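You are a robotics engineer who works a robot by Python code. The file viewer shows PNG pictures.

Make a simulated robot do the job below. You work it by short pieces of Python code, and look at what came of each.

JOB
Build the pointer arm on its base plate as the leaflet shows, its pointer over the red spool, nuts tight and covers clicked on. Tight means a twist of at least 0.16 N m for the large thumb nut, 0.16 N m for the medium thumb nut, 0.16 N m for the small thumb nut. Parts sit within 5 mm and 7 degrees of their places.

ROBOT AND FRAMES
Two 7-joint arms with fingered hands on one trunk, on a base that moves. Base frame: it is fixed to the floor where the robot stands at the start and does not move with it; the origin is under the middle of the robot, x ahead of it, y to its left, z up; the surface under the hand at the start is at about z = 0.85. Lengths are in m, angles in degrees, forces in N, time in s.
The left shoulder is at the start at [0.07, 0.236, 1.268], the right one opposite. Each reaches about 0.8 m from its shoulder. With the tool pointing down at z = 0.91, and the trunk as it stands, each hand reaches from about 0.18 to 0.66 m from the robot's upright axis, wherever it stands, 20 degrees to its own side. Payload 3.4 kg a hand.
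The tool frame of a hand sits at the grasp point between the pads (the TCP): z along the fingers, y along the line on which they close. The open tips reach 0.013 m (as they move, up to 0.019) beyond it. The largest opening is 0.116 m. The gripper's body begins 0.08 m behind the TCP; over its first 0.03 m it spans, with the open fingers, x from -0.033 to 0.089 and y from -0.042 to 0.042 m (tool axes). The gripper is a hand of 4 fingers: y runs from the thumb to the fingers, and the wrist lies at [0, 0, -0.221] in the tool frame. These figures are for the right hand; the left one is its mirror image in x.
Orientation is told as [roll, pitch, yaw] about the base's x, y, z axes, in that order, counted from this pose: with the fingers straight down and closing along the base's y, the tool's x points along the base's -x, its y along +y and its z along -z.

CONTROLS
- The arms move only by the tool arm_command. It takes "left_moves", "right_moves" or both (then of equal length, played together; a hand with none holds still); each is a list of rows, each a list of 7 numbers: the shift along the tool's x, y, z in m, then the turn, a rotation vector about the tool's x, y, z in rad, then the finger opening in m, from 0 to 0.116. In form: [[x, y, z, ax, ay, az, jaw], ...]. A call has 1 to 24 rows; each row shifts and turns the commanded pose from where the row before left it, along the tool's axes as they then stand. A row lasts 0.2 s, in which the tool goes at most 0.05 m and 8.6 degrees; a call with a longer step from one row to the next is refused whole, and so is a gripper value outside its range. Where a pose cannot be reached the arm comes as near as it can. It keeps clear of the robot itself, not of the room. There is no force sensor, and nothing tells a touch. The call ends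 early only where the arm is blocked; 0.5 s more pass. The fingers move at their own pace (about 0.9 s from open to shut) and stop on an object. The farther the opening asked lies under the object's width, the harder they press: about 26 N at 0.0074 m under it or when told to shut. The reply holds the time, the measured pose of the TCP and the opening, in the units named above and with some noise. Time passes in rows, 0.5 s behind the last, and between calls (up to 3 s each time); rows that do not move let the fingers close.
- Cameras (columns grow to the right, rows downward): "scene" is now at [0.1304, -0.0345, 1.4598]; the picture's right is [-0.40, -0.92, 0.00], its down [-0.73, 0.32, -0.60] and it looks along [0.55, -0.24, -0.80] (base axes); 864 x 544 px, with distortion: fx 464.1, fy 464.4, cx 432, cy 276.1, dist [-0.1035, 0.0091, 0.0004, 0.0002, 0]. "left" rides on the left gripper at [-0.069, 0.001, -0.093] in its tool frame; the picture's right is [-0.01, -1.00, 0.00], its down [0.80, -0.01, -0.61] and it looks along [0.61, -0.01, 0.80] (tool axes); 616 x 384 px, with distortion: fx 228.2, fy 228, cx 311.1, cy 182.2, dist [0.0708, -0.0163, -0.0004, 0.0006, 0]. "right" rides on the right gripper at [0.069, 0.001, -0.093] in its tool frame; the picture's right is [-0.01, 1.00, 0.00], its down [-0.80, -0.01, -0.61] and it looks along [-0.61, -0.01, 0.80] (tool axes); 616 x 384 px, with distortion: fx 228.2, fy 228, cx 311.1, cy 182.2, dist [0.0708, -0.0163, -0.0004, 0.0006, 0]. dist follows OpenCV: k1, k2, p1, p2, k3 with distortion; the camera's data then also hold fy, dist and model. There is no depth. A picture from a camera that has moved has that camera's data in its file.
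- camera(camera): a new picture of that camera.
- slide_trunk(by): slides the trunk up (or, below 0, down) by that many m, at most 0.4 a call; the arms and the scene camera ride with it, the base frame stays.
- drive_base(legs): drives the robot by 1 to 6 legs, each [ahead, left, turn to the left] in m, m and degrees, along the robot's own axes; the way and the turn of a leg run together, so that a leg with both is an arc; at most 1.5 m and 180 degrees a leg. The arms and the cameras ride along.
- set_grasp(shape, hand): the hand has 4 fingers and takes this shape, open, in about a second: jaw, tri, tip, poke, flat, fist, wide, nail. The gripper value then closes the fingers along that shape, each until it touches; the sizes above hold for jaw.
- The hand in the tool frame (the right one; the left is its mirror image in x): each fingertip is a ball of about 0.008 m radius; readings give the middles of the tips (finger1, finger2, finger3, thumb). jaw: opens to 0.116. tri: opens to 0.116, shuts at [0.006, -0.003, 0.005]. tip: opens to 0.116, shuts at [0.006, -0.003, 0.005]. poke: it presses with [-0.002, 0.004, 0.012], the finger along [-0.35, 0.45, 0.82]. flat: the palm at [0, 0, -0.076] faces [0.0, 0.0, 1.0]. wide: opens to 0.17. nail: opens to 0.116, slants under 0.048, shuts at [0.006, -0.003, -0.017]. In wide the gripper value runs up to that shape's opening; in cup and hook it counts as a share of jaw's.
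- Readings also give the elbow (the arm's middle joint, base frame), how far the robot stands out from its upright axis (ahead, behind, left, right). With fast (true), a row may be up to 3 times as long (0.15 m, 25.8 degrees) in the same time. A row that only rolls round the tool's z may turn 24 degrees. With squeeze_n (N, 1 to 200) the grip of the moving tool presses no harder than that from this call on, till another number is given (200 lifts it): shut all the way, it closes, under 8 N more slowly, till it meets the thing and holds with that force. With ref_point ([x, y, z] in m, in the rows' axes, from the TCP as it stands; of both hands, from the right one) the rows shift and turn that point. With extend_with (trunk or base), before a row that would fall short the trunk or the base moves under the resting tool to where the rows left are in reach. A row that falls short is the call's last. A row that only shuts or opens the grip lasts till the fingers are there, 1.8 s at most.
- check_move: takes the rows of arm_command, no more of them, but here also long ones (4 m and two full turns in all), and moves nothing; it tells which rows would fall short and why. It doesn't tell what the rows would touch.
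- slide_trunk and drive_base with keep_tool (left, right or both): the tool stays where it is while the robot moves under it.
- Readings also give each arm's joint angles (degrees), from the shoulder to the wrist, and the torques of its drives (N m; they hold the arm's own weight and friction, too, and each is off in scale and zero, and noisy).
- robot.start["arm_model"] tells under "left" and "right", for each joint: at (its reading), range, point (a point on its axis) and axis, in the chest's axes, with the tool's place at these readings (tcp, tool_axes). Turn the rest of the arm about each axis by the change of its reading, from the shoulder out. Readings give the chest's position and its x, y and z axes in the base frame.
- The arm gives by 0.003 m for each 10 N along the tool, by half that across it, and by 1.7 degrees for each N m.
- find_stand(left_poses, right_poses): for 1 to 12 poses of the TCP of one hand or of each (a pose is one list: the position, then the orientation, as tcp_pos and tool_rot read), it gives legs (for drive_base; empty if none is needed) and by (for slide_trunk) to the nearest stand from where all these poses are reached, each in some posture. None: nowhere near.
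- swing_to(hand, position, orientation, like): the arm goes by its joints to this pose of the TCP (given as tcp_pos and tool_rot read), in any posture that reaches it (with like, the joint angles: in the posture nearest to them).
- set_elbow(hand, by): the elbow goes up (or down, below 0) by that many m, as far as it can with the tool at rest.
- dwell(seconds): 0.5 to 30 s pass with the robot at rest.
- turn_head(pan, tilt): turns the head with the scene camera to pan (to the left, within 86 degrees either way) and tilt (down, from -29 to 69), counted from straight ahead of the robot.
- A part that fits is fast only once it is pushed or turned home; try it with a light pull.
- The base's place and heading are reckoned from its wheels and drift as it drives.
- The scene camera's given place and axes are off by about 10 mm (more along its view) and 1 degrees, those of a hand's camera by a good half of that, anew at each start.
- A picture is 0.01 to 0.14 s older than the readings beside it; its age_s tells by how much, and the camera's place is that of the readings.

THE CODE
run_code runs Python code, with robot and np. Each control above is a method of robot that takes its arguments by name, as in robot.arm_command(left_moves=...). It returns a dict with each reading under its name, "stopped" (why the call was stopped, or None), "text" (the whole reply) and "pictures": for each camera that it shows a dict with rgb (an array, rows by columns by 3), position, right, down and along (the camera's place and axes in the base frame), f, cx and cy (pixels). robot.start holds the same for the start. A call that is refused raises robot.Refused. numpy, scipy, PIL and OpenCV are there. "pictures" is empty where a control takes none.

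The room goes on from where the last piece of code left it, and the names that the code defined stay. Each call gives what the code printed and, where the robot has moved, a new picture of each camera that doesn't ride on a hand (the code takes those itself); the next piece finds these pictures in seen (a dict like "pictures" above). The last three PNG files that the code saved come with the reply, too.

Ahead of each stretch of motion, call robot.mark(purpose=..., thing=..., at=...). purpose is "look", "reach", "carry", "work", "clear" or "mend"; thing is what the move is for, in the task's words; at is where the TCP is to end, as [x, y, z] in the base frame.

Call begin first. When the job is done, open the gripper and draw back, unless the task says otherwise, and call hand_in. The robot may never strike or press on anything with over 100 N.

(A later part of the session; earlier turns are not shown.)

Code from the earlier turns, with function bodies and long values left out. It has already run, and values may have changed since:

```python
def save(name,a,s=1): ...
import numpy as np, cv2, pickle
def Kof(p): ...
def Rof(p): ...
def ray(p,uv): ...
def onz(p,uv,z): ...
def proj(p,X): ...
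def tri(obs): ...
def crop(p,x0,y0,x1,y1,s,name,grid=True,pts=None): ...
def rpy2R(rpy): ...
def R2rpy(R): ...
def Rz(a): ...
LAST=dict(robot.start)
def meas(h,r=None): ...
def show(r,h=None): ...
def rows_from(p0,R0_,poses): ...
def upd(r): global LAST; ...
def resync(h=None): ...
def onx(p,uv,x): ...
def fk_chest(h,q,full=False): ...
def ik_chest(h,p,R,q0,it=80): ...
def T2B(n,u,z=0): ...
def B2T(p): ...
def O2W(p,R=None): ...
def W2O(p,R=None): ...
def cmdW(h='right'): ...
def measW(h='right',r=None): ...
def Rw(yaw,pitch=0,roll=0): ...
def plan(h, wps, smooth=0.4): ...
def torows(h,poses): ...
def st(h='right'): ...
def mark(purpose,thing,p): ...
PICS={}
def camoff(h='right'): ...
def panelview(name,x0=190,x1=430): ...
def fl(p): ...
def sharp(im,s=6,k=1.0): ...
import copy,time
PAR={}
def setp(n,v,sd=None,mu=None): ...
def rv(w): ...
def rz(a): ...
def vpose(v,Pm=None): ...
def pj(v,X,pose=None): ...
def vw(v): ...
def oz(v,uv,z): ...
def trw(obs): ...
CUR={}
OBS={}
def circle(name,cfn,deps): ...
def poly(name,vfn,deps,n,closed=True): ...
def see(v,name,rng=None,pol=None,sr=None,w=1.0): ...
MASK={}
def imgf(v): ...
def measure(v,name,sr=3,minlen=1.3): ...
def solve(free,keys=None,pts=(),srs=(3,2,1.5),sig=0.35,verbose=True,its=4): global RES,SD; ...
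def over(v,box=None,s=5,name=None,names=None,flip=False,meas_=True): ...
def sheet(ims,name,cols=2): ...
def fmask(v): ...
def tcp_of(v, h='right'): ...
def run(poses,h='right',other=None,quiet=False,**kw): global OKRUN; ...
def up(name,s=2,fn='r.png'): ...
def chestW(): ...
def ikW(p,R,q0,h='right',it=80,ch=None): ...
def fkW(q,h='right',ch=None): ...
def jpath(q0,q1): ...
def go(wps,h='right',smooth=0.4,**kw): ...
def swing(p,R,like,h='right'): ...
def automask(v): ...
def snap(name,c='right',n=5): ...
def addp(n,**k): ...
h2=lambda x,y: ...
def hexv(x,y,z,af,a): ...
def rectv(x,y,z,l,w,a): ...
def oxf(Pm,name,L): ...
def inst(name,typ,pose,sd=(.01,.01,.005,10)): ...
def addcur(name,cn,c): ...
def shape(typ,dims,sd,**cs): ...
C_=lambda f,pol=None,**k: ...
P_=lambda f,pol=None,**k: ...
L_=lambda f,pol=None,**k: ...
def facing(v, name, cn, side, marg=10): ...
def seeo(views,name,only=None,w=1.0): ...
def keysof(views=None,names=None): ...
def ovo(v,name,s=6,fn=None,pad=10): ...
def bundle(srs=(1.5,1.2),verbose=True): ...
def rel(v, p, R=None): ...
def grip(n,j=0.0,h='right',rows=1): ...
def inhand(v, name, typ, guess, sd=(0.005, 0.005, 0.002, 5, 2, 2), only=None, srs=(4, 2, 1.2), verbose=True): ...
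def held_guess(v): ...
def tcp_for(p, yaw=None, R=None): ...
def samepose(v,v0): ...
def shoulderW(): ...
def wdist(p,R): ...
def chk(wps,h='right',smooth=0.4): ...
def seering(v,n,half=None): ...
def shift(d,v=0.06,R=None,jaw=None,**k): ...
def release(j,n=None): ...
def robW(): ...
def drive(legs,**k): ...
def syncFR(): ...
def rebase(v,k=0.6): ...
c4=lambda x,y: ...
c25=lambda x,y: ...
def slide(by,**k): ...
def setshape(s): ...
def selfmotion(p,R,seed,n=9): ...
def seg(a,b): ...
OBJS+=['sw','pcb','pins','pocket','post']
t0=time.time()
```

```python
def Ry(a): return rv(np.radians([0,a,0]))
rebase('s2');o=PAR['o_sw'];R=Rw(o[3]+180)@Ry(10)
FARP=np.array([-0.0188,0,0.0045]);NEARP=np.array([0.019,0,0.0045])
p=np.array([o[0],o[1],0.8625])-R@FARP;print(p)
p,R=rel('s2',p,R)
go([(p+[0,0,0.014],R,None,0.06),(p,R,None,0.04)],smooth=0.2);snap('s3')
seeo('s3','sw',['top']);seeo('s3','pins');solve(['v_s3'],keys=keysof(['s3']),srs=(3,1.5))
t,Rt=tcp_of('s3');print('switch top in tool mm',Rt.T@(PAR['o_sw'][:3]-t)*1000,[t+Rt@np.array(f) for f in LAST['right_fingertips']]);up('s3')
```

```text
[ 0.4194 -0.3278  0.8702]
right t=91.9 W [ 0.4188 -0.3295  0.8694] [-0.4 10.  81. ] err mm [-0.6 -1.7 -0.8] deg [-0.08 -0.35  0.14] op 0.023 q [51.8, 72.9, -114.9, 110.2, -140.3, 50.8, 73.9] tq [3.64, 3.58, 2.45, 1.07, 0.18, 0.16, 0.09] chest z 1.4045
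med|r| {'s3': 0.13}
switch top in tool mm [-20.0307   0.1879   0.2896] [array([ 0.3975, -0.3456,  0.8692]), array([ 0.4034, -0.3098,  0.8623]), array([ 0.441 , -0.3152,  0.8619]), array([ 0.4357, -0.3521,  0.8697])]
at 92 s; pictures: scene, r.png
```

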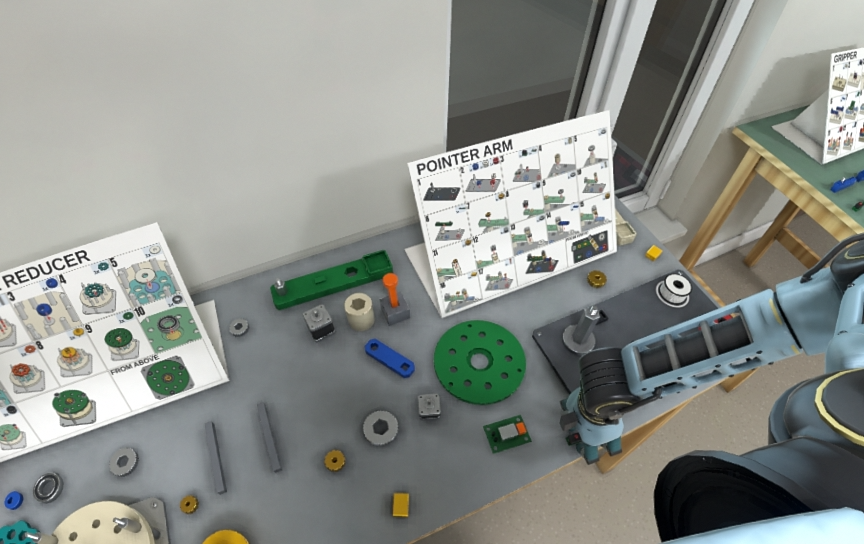

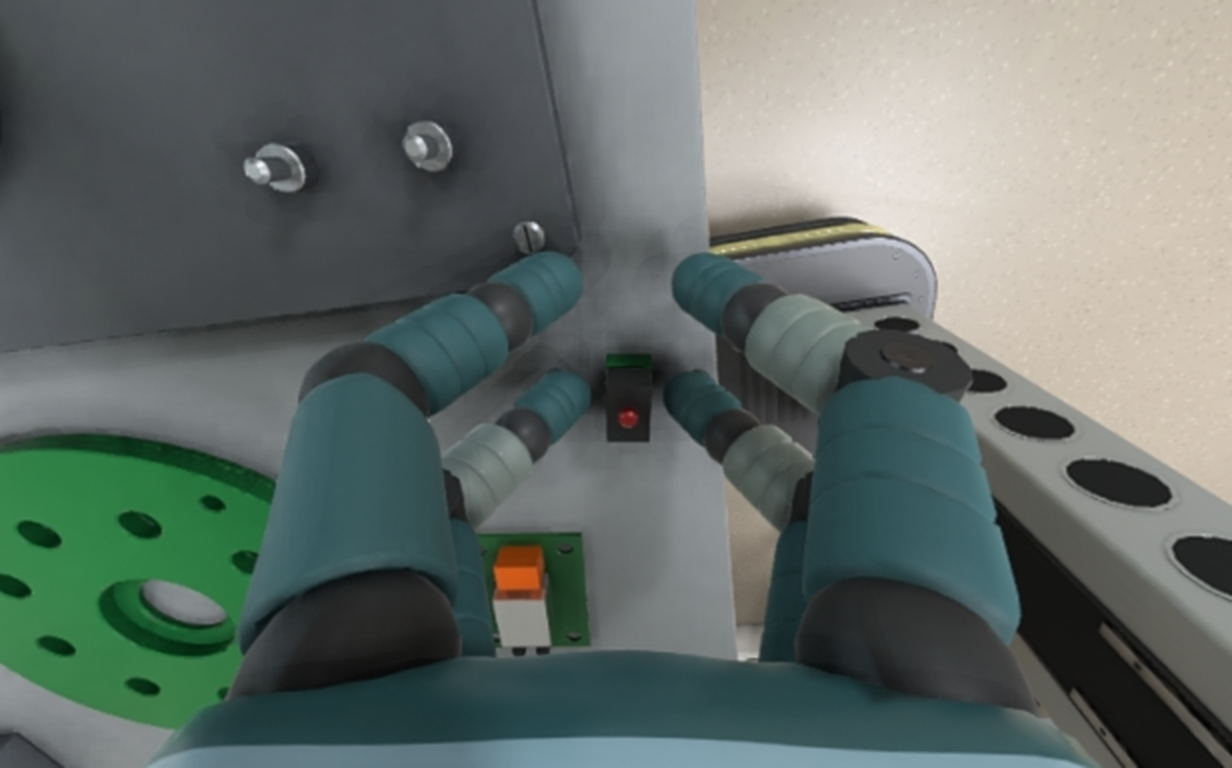

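```python
pk=PAR['o_pocket'];mark('carry','limit switch',(pk[0],pk[1]-0.018,0.88))
grip(9);snap('s4');samepose('s4','s3');del MASK['s4']
inhand('s4','H','sw',PAR['o_sw'],sd=(.003,.003,.0007,5,3,3),only=['top','base','join'],srs=(3,1.5,1.2))
sheet([crop(PICS['s4'],250,110,380,240,6,None),ovo('s4','H',10)],'a.png')
```

```text
right t=93.8 W [ 0.4169 -0.3289  0.8697] [-0.4 10.  81. ] err mm [-2.5 -1.1 -0.5] deg [-0.08 -0.35  0.14] op 0.0024 q [51.7, 72.8, -114.9, 110.1, -140.2, 50.6, 73.8] tq [4.64, 3.83, 3.02, 1.42, 0.04, 0.26, 0.1] chest z 1.4043
 tips [[0.0192, 0.005, 0.0046], [-0.0187, 0.0131, 0.0041], [-0.019, -0.0122, 0.0045], [0.0193, -0.007, 0.0044]]
in hand H tool xyz mm [-19.26  -0.17  -1.67] world [  0.4225  -0.3107   0.8681 -97.7012   1.5447   1.752 ] sd [0.0001 0.0002 0.0004 0.6456 0.6147 1.5716] res 0.12
at 94 s; pictures: scene, a.png
```

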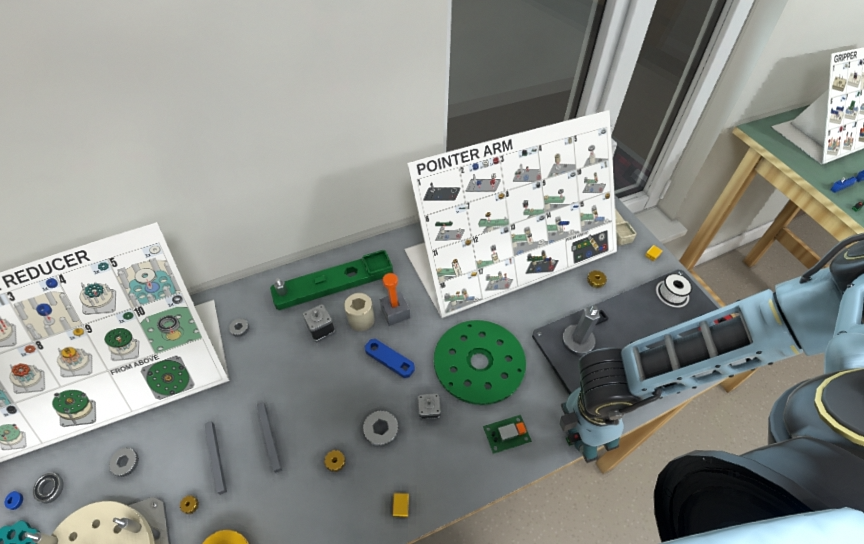

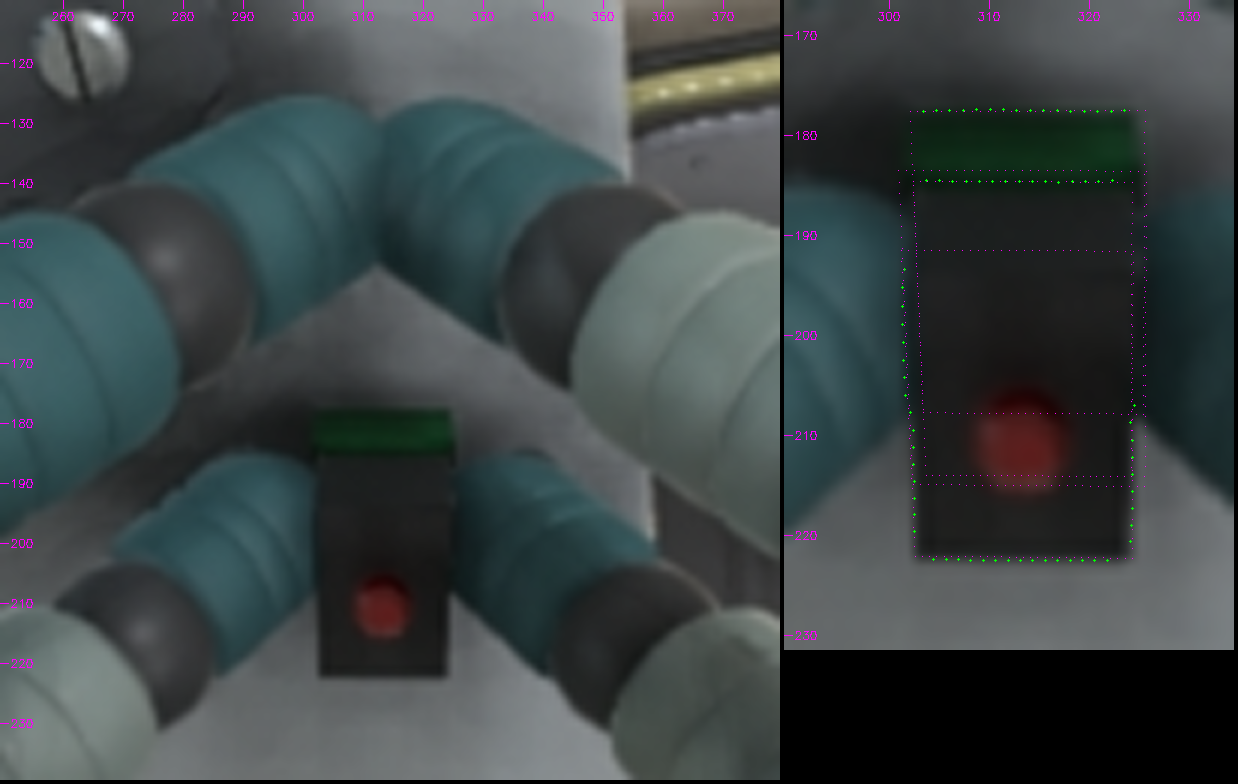

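```python
automask('s4')
inhand('s4','H','sw',PAR['o_sw'],sd=(.003,.003,.0005,5,1,3),only=['top','base','join'],srs=(3,1.5,1.2))
R=Rw(pk[3]+180)@Ry(10)
p,R=tcp_for((pk[0],pk[1],0.858+0.018+0.022),R=R);p0=cmdW()[0];print(p)
go([(p0+[0,0,0.035],None,None,0.1),((0.47,-0.42,0.99),R),((0.56,-0.51,0.99),R),(p+[0,-0.003,0.05],R),(p,R,None,0.1)]);snap('s5');up('s5')
```

```text
in hand H tool xyz mm [-19.4    0.06  -1.6 ] world [  0.4223  -0.3106   0.868  -99.271    0.8351  -0.8316] sd [0.0002 0.0002 0.0003 1.4162 0.5984 2.3621] res 0.13
[ 0.5966 -0.5057  0.8998]
right t=97.1 W [ 0.5962 -0.5095  0.899 ] [-0.1  9.7 89.2] err mm [-0.4 -3.8 -0.8] deg [ 0.3  -0.1  -0.27] op 0.0027 q [59.0, 61.1, -103.9, 56.9, -92.1, 46.9, 3.2] tq [8.27, 4.36, 3.58, -1.72, -0.09, -0.03, 0.11] chest z 1.406
at 97 s; pictures: scene, r.png
```

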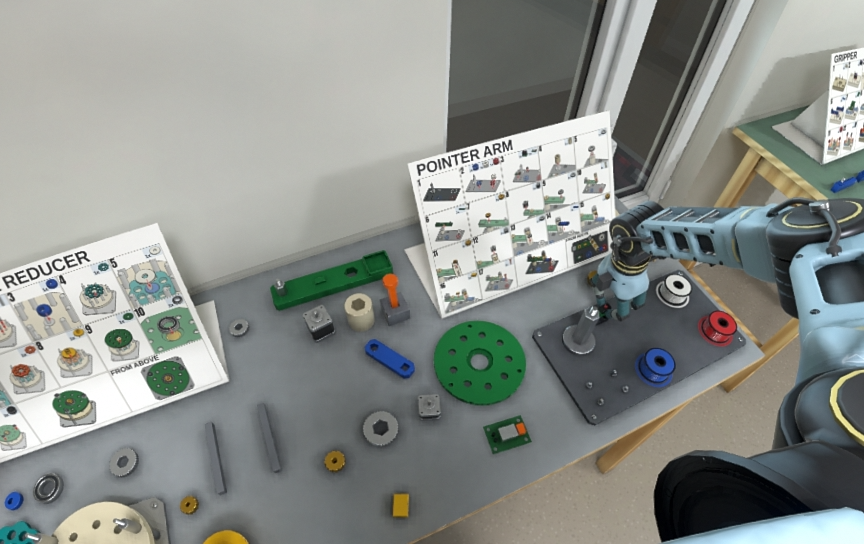

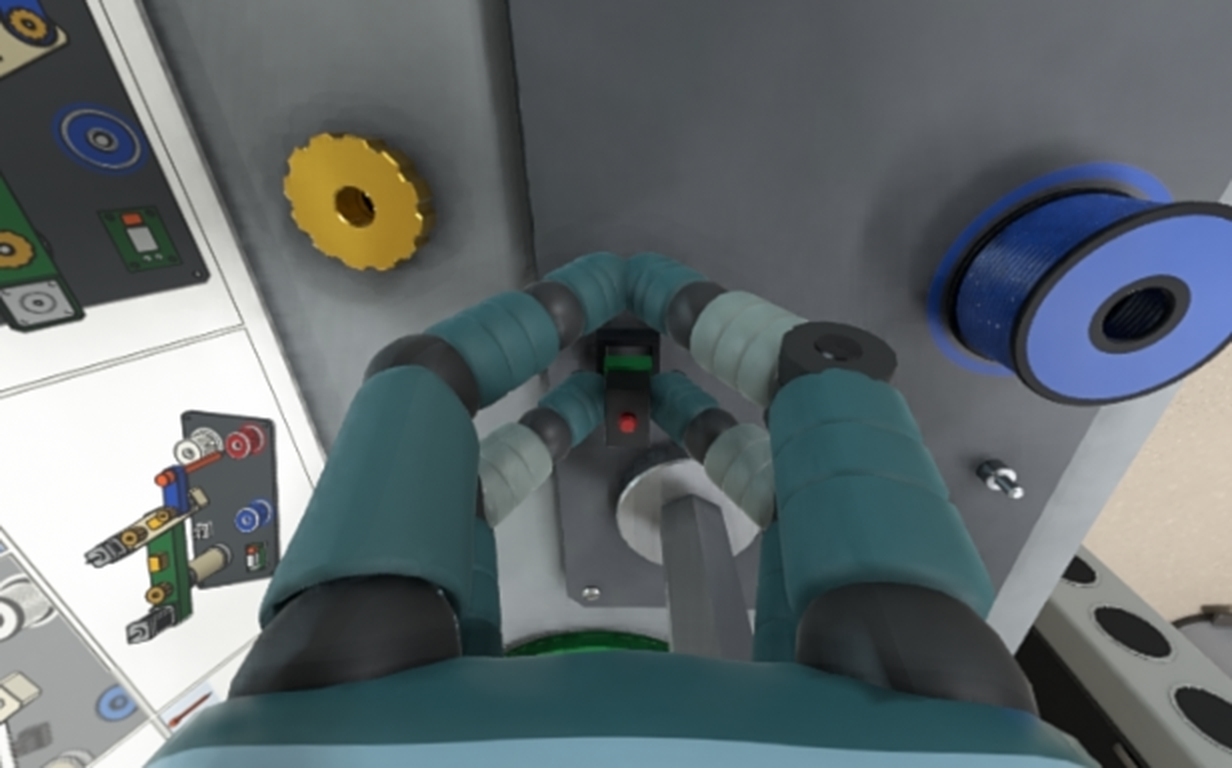

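```python
def enh(p,x0,y0,x1,y1,s,g=0.55):
    a=(255*(p['rgb']/255.)**g).astype(np.uint8);return crop(a,x0,y0,x1,y1,s,None)
seeo('s5','spbP');seeo('s5','post');OBS[('s5','post.fl')]['rng']=[(-100,20),(-160,-100)]
seeo('s5','pins',['s3','t3','s0','t0'])
solve(['v_s5'],keys=keysof(['s5']),srs=(4,2,1.5));print(PAR['v_s5']*1000,SD['v_s5']*1000)
inhand('s5','H','sw',held_guess('s5'),sd=(.003,.003,.0005,5,1,3),only=['top','base','join'],srs=(3,1.5,1.2))
print('off',(PAR['o_H'][:4]-PAR['o_pocket'][:4])*[1000,1000,1000,1])
a=over('s5',(285,150,345,230),10,None,['pocket.foot','pocket.out','pocket.inn','H.top','H.base']);sheet([a,enh(PICS['s5'],285,150,345,230,10)],'a.png');over('s5',(290,80,616,290),4,'b.png')
```

```text
med|r| {'s5': 0.23}
[-0.9189  0.2668  0.2993 -0.4215  1.3999 -1.8702] [0.1921 0.1681 0.1585 0.9277 0.8561 0.7717]
in hand H tool xyz mm [-18.88   0.35  -1.84] world [  0.5962  -0.491    0.8963 -93.363    3.0938  -3.0512] sd [0.0003 0.0002 0.0004 1.7076 0.7506 2.5787] res 0.19
off [-0.5806 -4.6933 38.3618 -2.8536]
at 97 s; pictures: a.png, b.png
```

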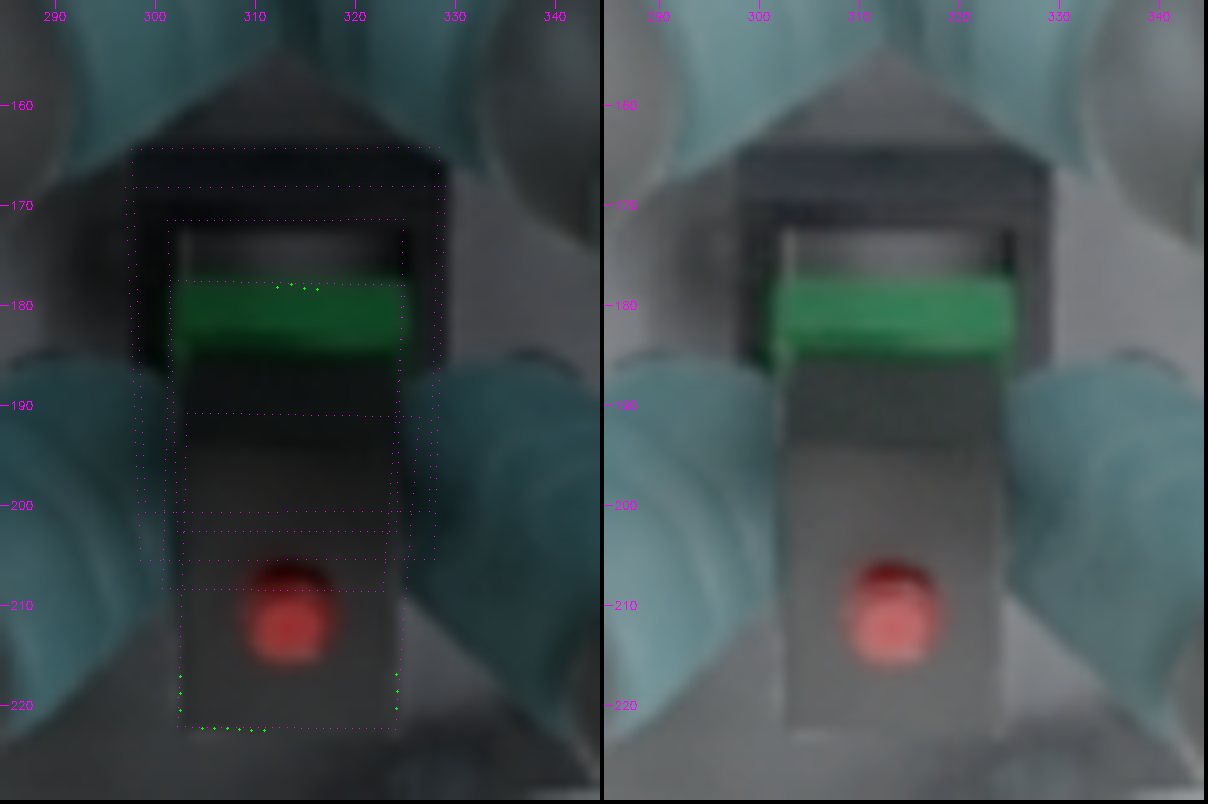

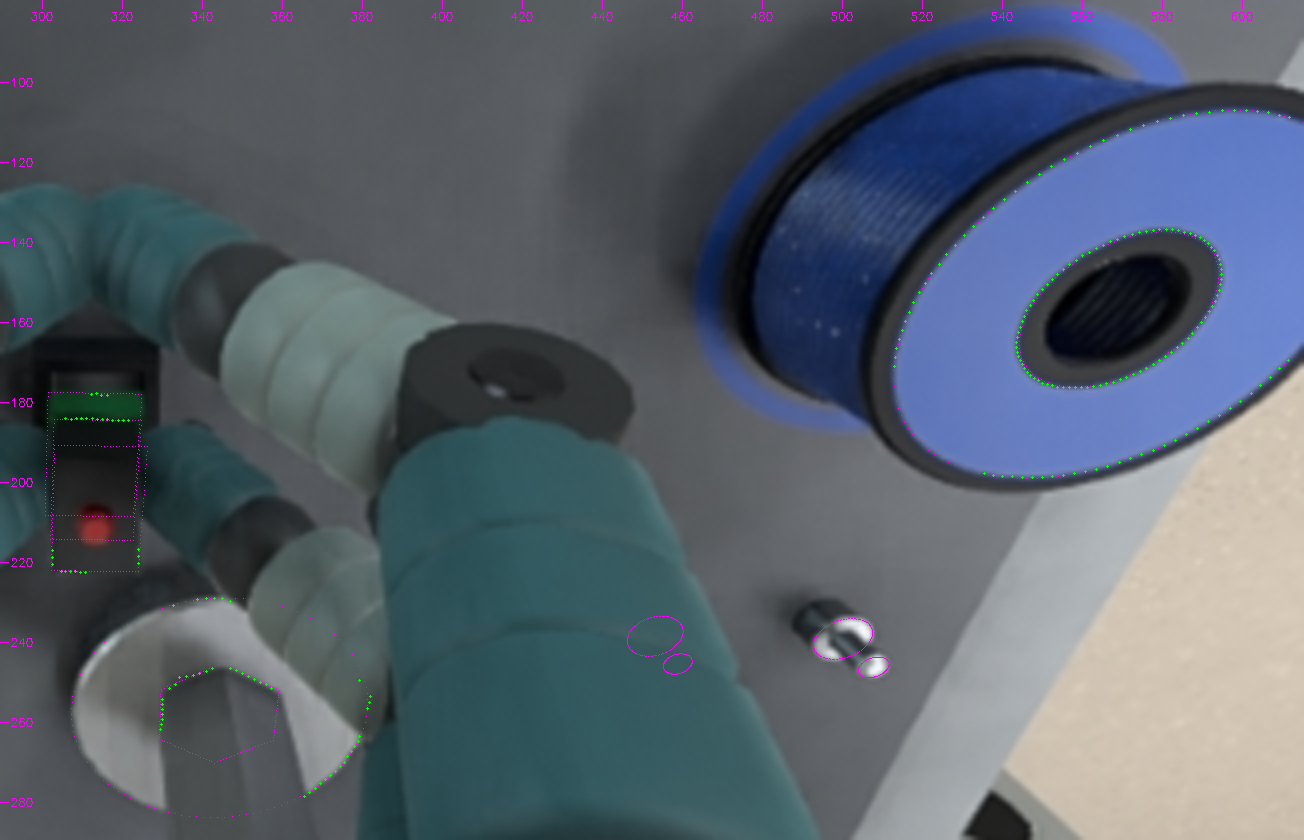

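```python
def prof(v,x0,x1,y0,y1,axis):
    a=PICS[v]['rgb'][y0:y1+1,x0:x1+1].astype(float);m=a.mean(axis);idx=range(y0,y1+1) if axis==1 else range(x0,x1+1)
    print(v,' '.join('%d:%d/%d'%(i,c[0],c[1]) for i,c in zip(idx,m)))
prof('s3',308,318,174,198,1);prof('s4',308,318,174,198,1);prof('s5',308,318,162,198,1)
prof('s3',304,307,217,225,1);prof('s4',304,307,217,225,1)
prof('s5',295,332,173,175,0);prof('s5',295,332,166,169,0);prof('s5',298,329,179,182,0)
t4,R4=tcp_of('s4');t5,R5=tcp_of('s5')
e=oz('s4',[(302,177.4),(325.2,177.4)],0.848);print('foot on table',e,'old model foot',CUR['sw.base'][0](PAR,np.array([0,.25,.5,.75])))
e5=(e-t4)@R4@R5.T+t5;print('foot now',e5)
print('pocket inner near',oz('s5',[(302.3,172.3),(325.5,172.3)],0.8645),'outer foot',oz('s5',[(297.6,164.2),(329.2,164.2)],0.858),PAR['o_pocket'])
```

```text
s3 174:55/58 175:52/57 176:41/51 177:21/37 178:13/35 179:12/38 180:13/40 181:16/44 182:17/41 183:9/26 184:22/30 185:25/29 186:27/29 187:28/30 188:29/31 189:31/33 190:32/34 191:33/35 192:33/34 193:34/35 194:34/34 195:33/33 196:32/32 197:31/31 198:30/29
s4 174:58/61 175:51/54 176:46/49 177:40/47 178:23/35 179:14/32 180:14/37 181:13/39 182:15/43 183:15/45 184:14/39 185:13/29 186:22/29 187:26/30 188:27/30 189:27/30 190:28/31 191:28/31 192:28/30 193:28/31 194:28/30 195:28/29 196:28/29 197:29/29 198:28/28
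s5 162:35/38 163:31/34 164:20/24 165:12/15 166:11/15 167:12/15 168:15/18 169:17/19 170:15/16 171:15/16 172:16/17 173:32/33 174:42/44 175:41/43 176:38/44 177:33/49 178:26/58 179:18/64 180:15/66 181:14/66 182:16/64 183:10/51 184:10/41 185:6/25 186:9/19 187:13/18 188:14/18 189:14/18 190:15/18 191:15/18 192:15/18 193:15/18 194:16/18 195:22/23 196:25/25 197:27/27 198:29/29
s3 217:33/38 218:34/39 219:33/38 220:45/50 221:87/92 222:104/108 223:102/106 224:102/105 225:101/105
s4 217:29/30 218:29/29 219:30/30 220:29/30 221:27/28 222:41/43 223:83/86 224:95/98 225:95/99
s5 295:21/22 296:24/25 297:22/23 298:15/16 299:9/10 300:8/10 301:8/10 302:15/16 303:33/35 304:24/26 305:22/24 306:23/25 307:25/27 308:28/29 309:31/33 310:36/37 311:40/41 312:42/43 313:42/44 314:44/45 315:43/45 316:42/44 317:41/42 318:38/39 319:36/37 320:32/33 321:27/28 322:23/24 323:17/18 324:13/14 325:7/8 326:16/17 327:19/20 328:19/20 329:31/33 330:62/64 331:68/70 332:66/68
s5 295:28/34 296:27/31 297:26/30 298:18/22 299:16/19 300:15/18 301:15/17 302:14/17 303:14/17 304:14/17 305:14/17 306:14/17 307:14/16 308:14/16 309:14/16 310:14/16 311:14/16 312:13/16 313:13/16 314:13/17 315:14/17 316:14/17 317:14/17 318:14/17 319:15/18 320:15/18 321:15/18 322:15/18 323:15/18 324:15/18 325:14/17 326:15/18 327:15/18 328:14/17 329:24/29 330:52/58 331:60/67 332:55/64
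s5 298:14/15 299:9/10 300:5/11 301:5/19 302:14/41 303:16/54 304:14/57 305:14/58 306:14/57 307:14/57 308:14/58 309:14/59 310:15/62 311:16/64 312:15/65 313:16/66 314:16/68 315:16/68 316:16/68 317:17/69 318:17/69 319:17/68 320:16/68 321:15/67 322:15/67 323:16/67 324:19/64 325:21/54 326:16/33 327:22/28 328:24/26 329:33/35
foot on table [[ 0.4281 -0.321   0.848 ]
 [ 0.4135 -0.3188  0.848 ]] old model foot [[ 0.4133 -0.32    0.8491]
 [ 0.4276 -0.3223  0.8491]
 [ 0.4311 -0.3006  0.8491]
 [ 0.4167 -0.2983  0.8491]]
foot now [[ 0.6036 -0.5001  0.8759]
 [ 0.5889 -0.4999  0.8759]]
pocket inner near [[ 0.604  -0.4983  0.8645]
 [ 0.5882 -0.4981  0.8645]] outer foot [[ 0.6074 -0.5016  0.858 ]
 [ 0.5853 -0.5013  0.858 ]] [  0.5967  -0.4864   0.8579 -90.5094]
at 97 s; pictures: none, as the robot has not moved
```

```python
rebase('s5');shift([0,0.0028,-0.0085],v=0.025);snap('s6')
seeo('s6','spbP');seeo('s6','post');OBS[('s6','post.fl')]['rng']=[(-100,20),(-160,-100)]
solve(['v_s6'],keys=keysof(['s6']),srs=(4,2,1.5));t6,R6=tcp_of('s6');print('foot now',(e-t4)@R4@R6.T+t6)
a=over('s6',(285,150,345,230),10,None,['pocket.foot','pocket.out','pocket.inn']);sheet([a,enh(PICS['s6'],285,150,345,230,10)],'a.png')
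```

```text
right t=98.1 W [ 0.5964 -0.5054  0.891 ] [-0.2  9.7 89.2] err mm [0.1 1.7 1.7] deg [ 0.29 -0.11 -0.03] op 0.0027 q [58.0, 59.9, -104.0, 55.9, -92.1, 46.1, 3.7] tq [8.53, 5.07, 3.59, -1.26, -0.09, 0.0, 0.12] chest z 1.406
med|r| {'s6': 0.23}
foot now [[ 0.6038 -0.496   0.8683]
 [ 0.5891 -0.4958  0.8683]]
at 98 s; pictures: scene, a.png
```

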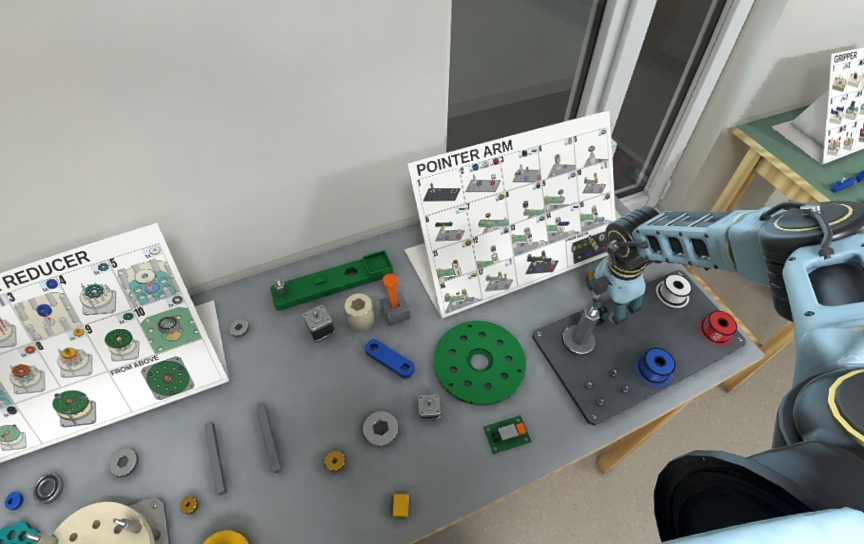

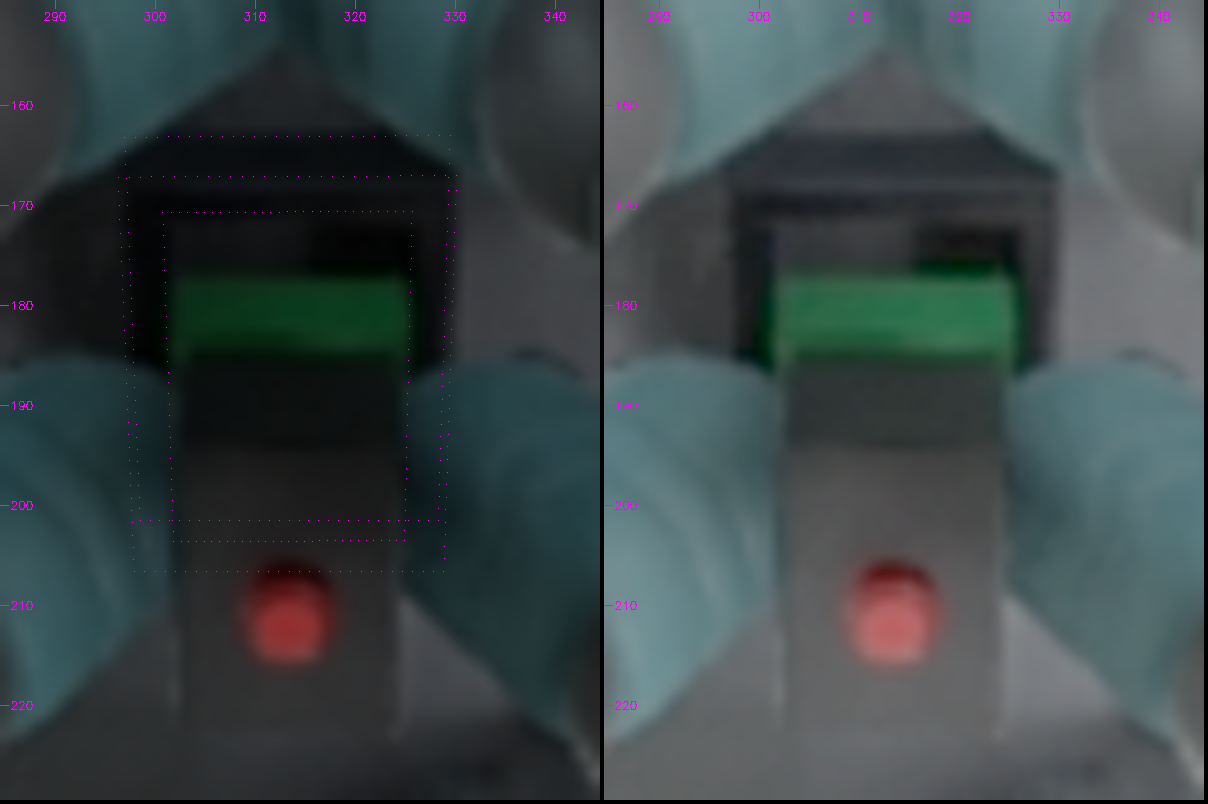

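```python
rebase('s6');p0=cmdW()[0]
go([(p0+[-0.0002,-0.0012,-0.002],None,None,0.008),(p0+[-0.0002,-0.0012,-0.0098],None,None,0.015)],smooth=0.2);snap('s7');print(LAST['right_fingertips'])
seeo('s7','spbP');seeo('s7','post');OBS[('s7','post.fl')]['rng']=[(-100,20),(-160,-100)]
solve(['v_s7'],keys=keysof(['s7']),srs=(4,2,1.5));t7,R7=tcp_of('s7');print('foot now',(e-t4)@R4@R7.T+t7)
a=over('s7',(285,150,345,230),10,None,['pocket.foot','pocket.out','pocket.inn']);sheet([a,enh(PICS['s7'],285,150,345,230,10)],'a.png')
```

```text
right t=99.7 W [ 0.5957 -0.506   0.882 ] [-0.2  9.7 89.2] err mm [-0.4  1.   1.6] deg [ 0.35 -0.04  0.06] op 0.0027 q [56.4, 58.1, -103.5, 52.8, -90.7, 45.1, 2.1] tq [7.73, 4.68, 3.34, -2.03, 0.0, 0.08, 0.05] chest z 1.406
[[0.0192, 0.005, 0.0046], [-0.0187, 0.0131, 0.0041], [-0.0187, -0.011, 0.0042], [0.0193, -0.007, 0.0044]]
med|r| {'s7': 0.24}
foot now [[ 0.6036 -0.4969  0.8592]
 [ 0.5889 -0.4967  0.8592]]
at 100 s; pictures: scene, a.png
```

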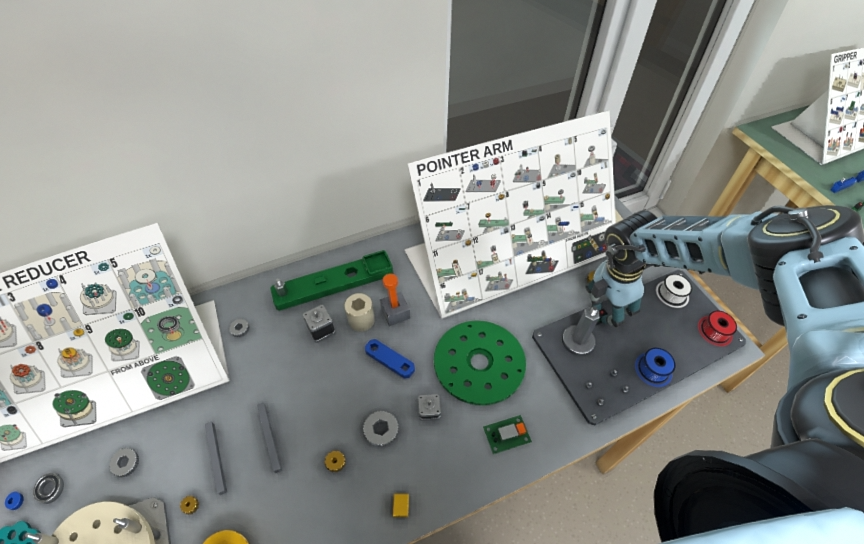

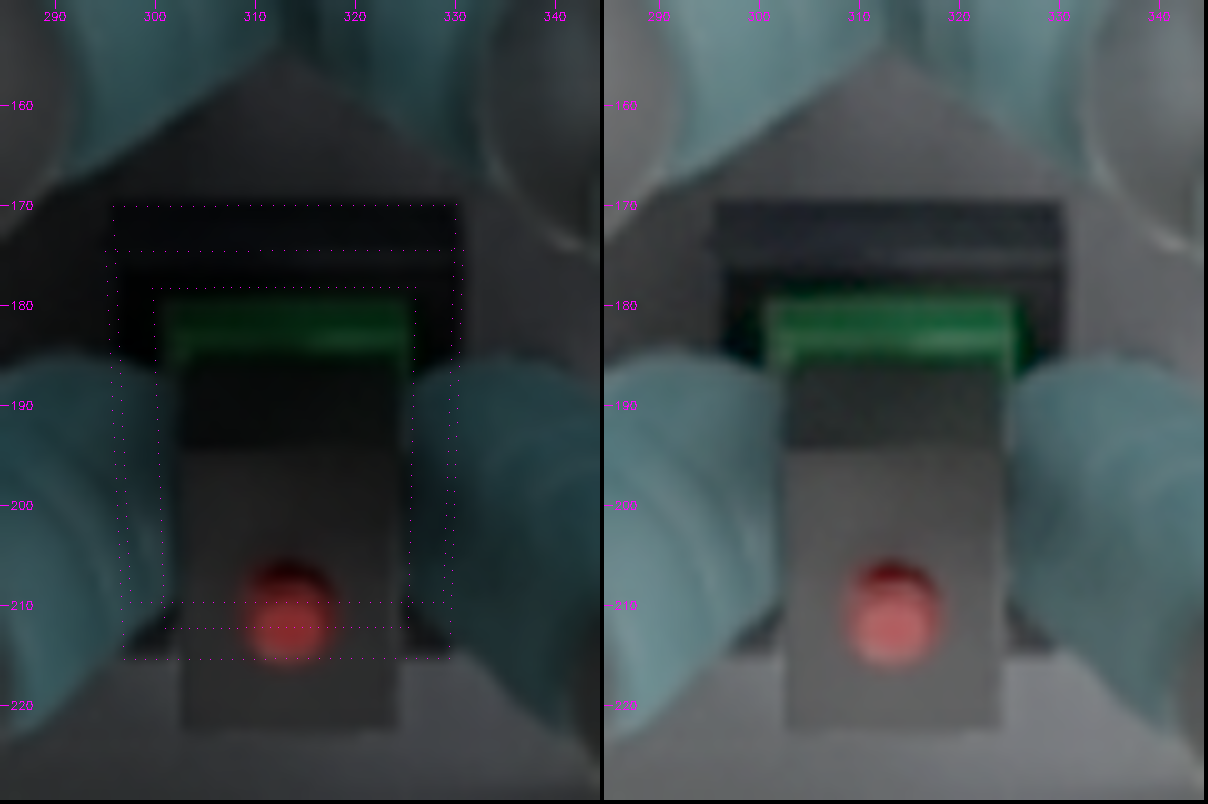

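```python
rebase('s7');p0=cmdW()[0];mark('clear','limit switch',p0+[0,0,0.05]);release(0.026)
o=PAR['o_pcb'];mark('reach','driver board',(o[0],o[1],0.864))
go([(p0+[0,0,0.04],None,None,0.1),((0.56,-0.51,0.99),Rw(88)@Ry(6),0.034),((0.50,-0.41,0.995),Rw(85)),((o[0],o[1]-0.01,0.93),Rw(o[3]+180)),((o[0],o[1],0.895),None,0.032,0.12)]);snap('p1');snap('S8','scene')
seeo('p1','pcb');seeo('p1','disc',['out']);solve(['v_p1'],keys=keysof(['p1']),srs=(4,2,1.5));print(PAR['v_p1']*1000,tcp_of('p1')[0]-cmdW()[0])
sheet([over('p1',(200,60,430,260),4),crop(PICS['S8'],560,280,660,380,6,None)],'a.png')
```

```text
right t=104.2 W [ 0.4747 -0.2152  0.8969] [ 0.   0.  82.9] err mm [-3.5  1.2  1.9] deg [0.   0.   0.63] op 0.0327 q [59.1, 62.4, -112.7, 112.7, -129.6, 53.0, 74.4] tq [6.26, 2.02, 4.29, 1.78, 0.03, 0.05, 0.11] chest z 1.402
med|r| {'p1': 0.13}
[-0.5774 -1.3387 -0.541  -0.3715  2.0879 -0.33  ] [-0.0024  0.0001  0.0016]
at 104 s; pictures: scene, a.png
```

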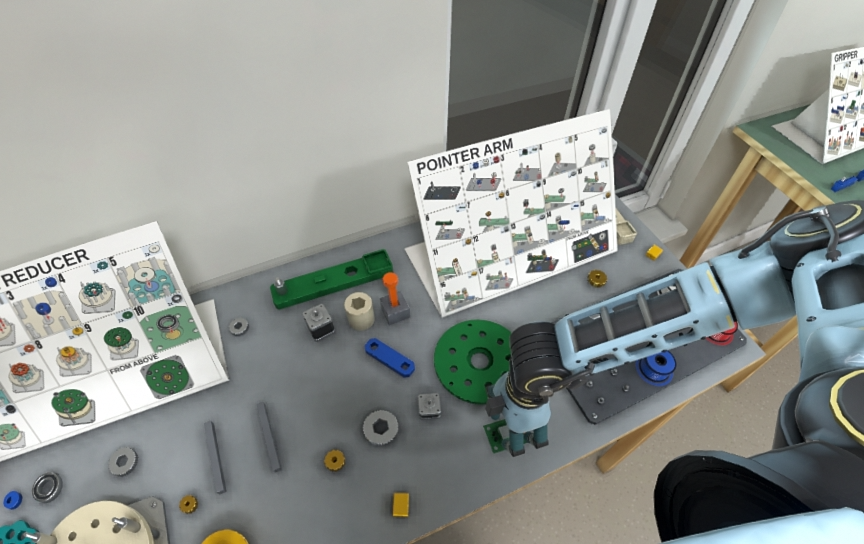

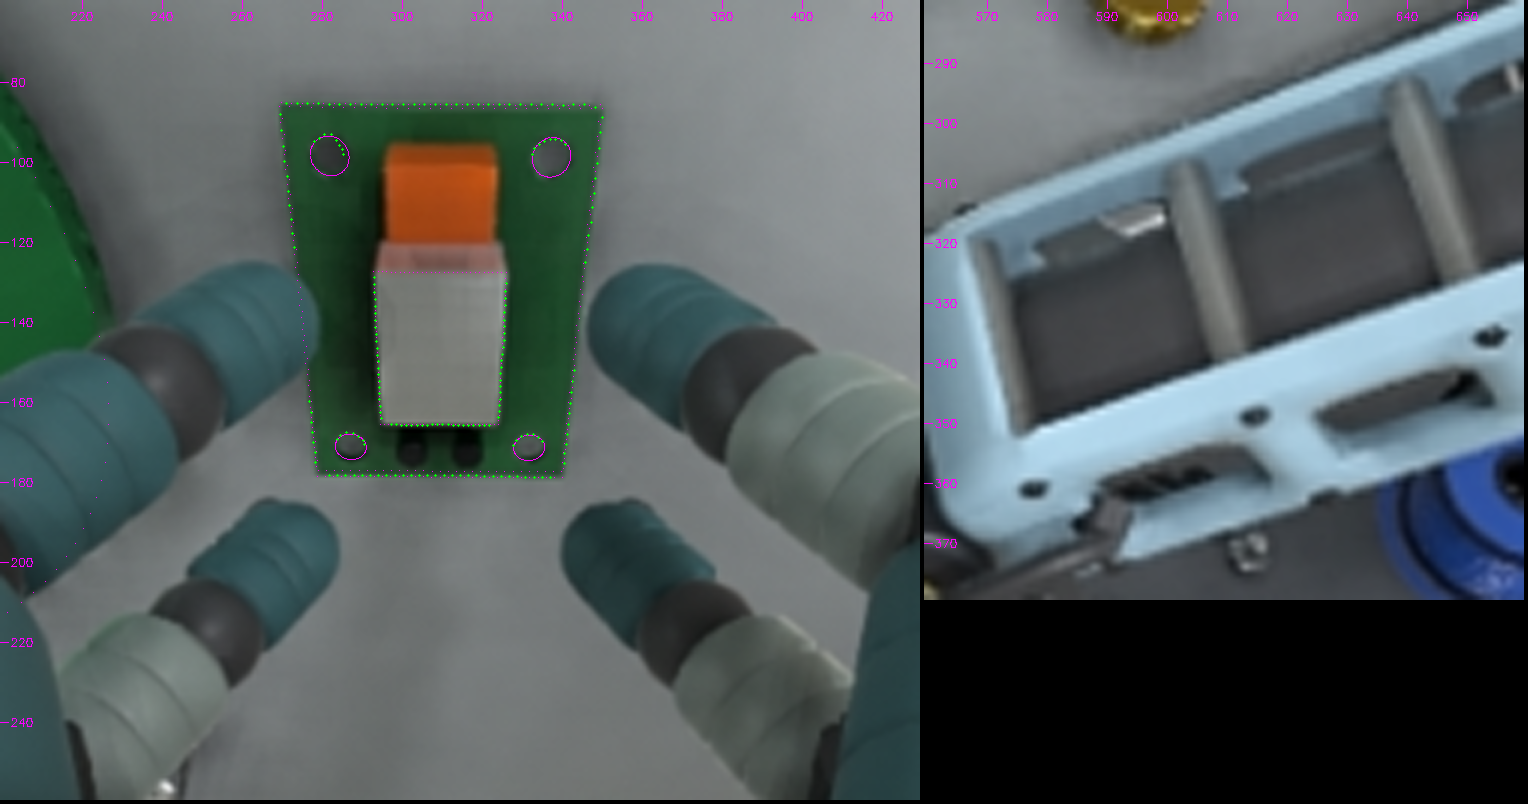

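```python
rebase('p1',0.8);R=Rw(o[3]+180)
p=np.array([o[0],o[1],0.8597])-R@NEARP+0.0005*(R@[1,0,0])
p,R=rel('p1',p,R)
go([(p+[0,0,0.012],R,None,0.07),(p,R,None,0.04)],smooth=0.2);snap('p2')
seeo('p2','pcb');solve(['v_p2'],keys=keysof(['p2']),srs=(4,2,1.5))
t,Rt=tcp_of('p2');print('board in tool mm',Rt.T@(PAR['o_pcb'][:3]-t)*1000,[t+Rt@np.array(f) for f in LAST['right_fingertips']])
over('p2',(200,20,430,260),4,'a.png')
```

```text
right t=105.7 W [ 0.4795 -0.1977  0.8644] [-0.4 -0.2 82.4] err mm [-1.1  0.3  0.2] deg [ 0.12 -0.37  0.23] op 0.0327 q [55.1, 55.5, -112.0, 105.7, -131.7, 50.7, 77.6] tq [6.39, 1.99, 3.5, 1.44, 0.09, 0.1, 0.05] chest z 1.4021
med|r| {'p2': 0.14}
board in tool mm [18.5985  0.3389 14.4318] [array([ 0.4549, -0.2138,  0.86  ]), array([ 0.4595, -0.1764,  0.8595]), array([ 0.5082, -0.1833,  0.8615]), array([ 0.5038, -0.2203,  0.8597])]
at 106 s; pictures: scene, a.png
```

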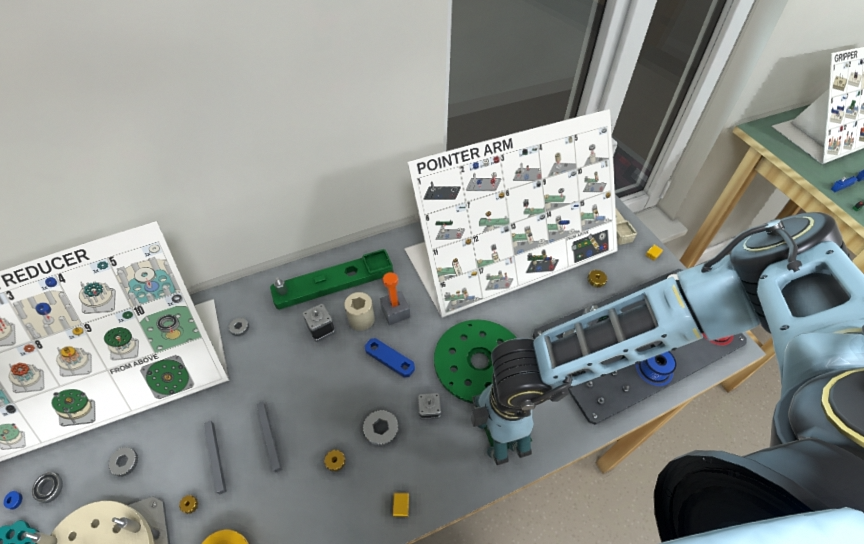

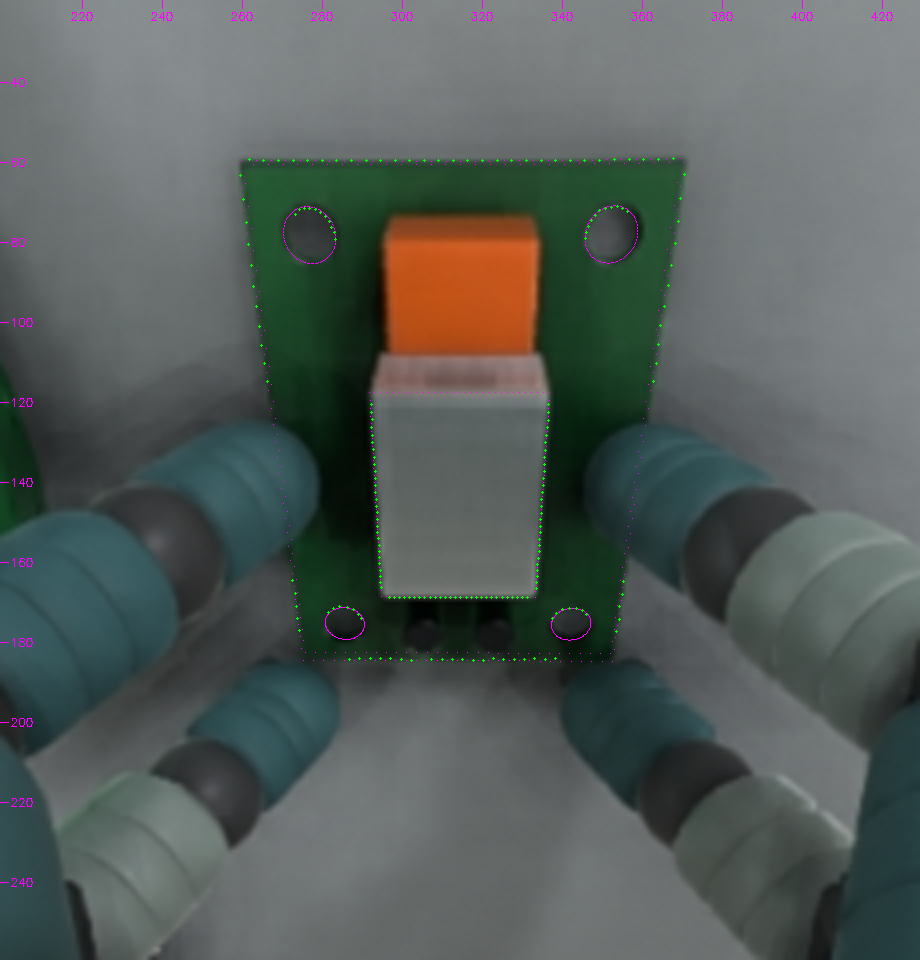

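```python
pn=PAR['o_pins'];mark('carry','driver board',(pn[0],pn[1]+0.019,0.88))
grip(11);snap('p3');samepose('p3','p2');rebase('p2',0.8)
inhand('p3','H','pcb',PAR['o_pcb'],sd=(.003,.003,.001,3,2,2),srs=(3,1.5,1.2))
p,R=tcp_for((pn[0],pn[1],0.8713+0.002+0.016),yaw=pn[3]);p0=cmdW()[0];print(p,R2rpy(R))
go([(p0+[0,0,0.03],None,None,0.08),(p+[0,0.03,0.02],R,None,0.2),(p,R,None,0.08)]);snap('p4')
seeo('p4','post');OBS[('p4','post.fl')]['rng']=facing('p4','post','fl','near',-15)
seeo('p4','pins',['s0','s3','t0','t3']);up('p4')
```

```text
right t=106.5 W [ 0.4793 -0.1976  0.8646] [-0.1 -0.1 82.3] err mm [-1.3  0.4  0.4] deg [ 0.07 -0.06  0.13] op 0.0268 q [55.1, 55.4, -112.0, 105.6, -131.5, 50.9, 77.5] tq [6.6, 1.98, 3.39, 1.15, 0.08, 0.01, 0.05] chest z 1.402
 tips [[0.0196, 0.0222, 0.0056], [-0.019, 0.0216, 0.0049], [-0.0194, -0.0223, 0.0054], [0.0192, -0.0218, 0.0052]]
in hand H tool xyz mm [18.69 -0.43 14.43] world [  0.4789  -0.2165   0.8504 -98.1314  -0.5624  -0.4565] sd [0.     0.     0.0001 0.0719 0.1758 0.2169] res 0.1
[ 0.472  -0.394   0.9039] [ 0.3036 -0.5825 89.9247]
right t=109.2 W [ 0.4701 -0.3947  0.9041] [ 0.2 -0.7 89.6] err mm [-1.9 -0.8  0.2] deg [ 0.12 -0.1  -0.32] op 0.0281 q [58.6, 82.6, -110.5, 100.2, -107.1, 40.6, 26.3] tq [4.79, 4.23, 4.14, 0.01, 0.0, 0.01, 0.1] chest z 1.402
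at 109 s; pictures: scene, r.png
```

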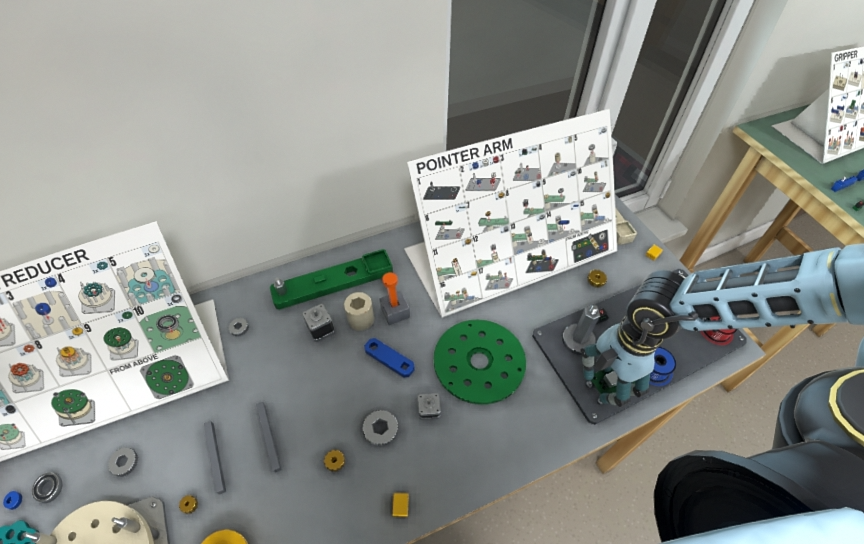

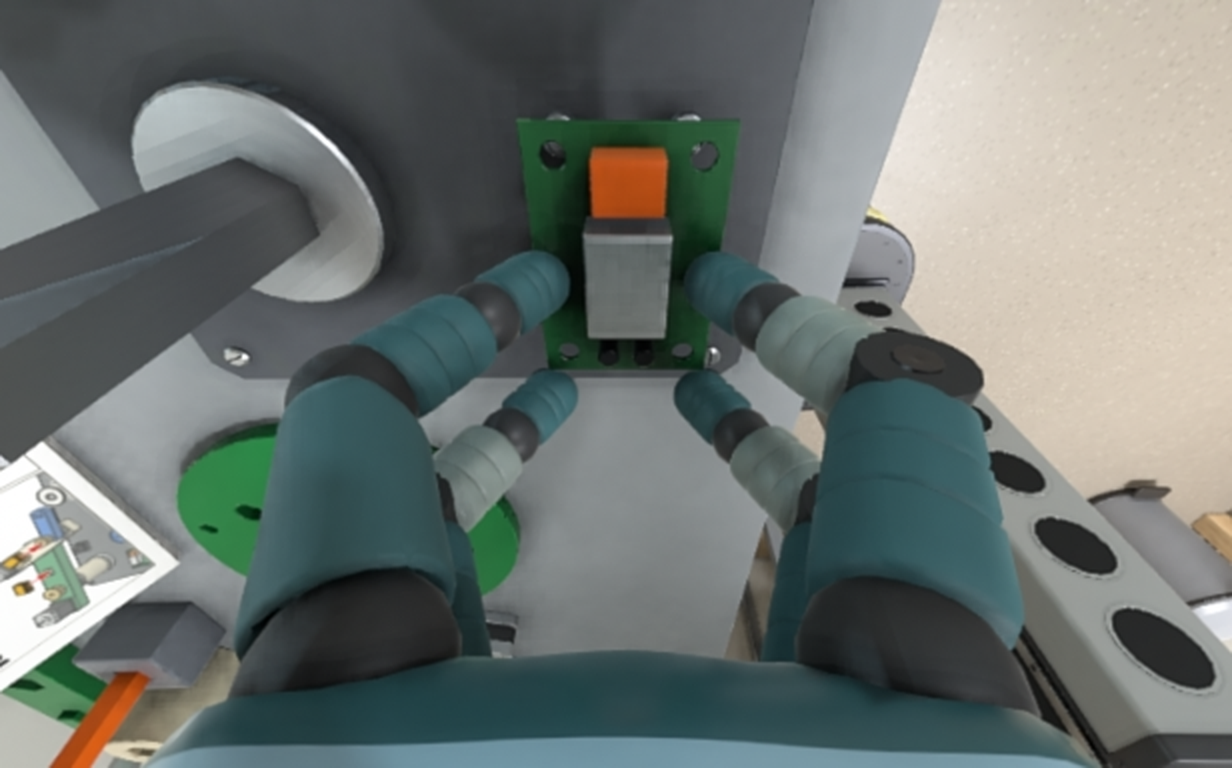

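```python
for k in keysof(['p4'],['pins']):del OBS[k]
seeo('p4','disc',['out'])
solve(['v_p4'],keys=keysof(['p4']),srs=(4,2,1.5));print(PAR['v_p4']*1000,SD['v_p4']*1000)
inhand('p4','H','pcb',held_guess('p4'),sd=(.003,.003,.001,3,2,2),srs=(3,1.5,1.2))
print('off',(PAR['o_H'][:4]-PAR['o_pins'][:4])*[1000,1000,1000,1])
a=over('p4',(250,45,380,195),8,None,['pins.s0','pins.s3','pins.t0','pins.t3','H.out','H.h0','H.h3','H.h1','H.h2']);b=over('p4',(50,30,210,170),3);sheet([a,b],'a.png')
```

```text
med|r| {'p4': 0.21}
[-1.3607 -0.6154  0.3349  1.7601  0.4111 -0.105 ] [0.1545 0.1437 0.2517 0.9094 0.9496 0.7134]
in hand H tool xyz mm [18.78 -0.38 14.23] world [  0.4712  -0.4137   0.8886 -90.7964  -0.0119  -0.1392] sd [0.     0.0001 0.0001 0.0804 0.1922 0.216 ] res 0.11
off [-1.124  -1.1545 29.6655 -0.3325]
at 109 s; pictures: a.png
```

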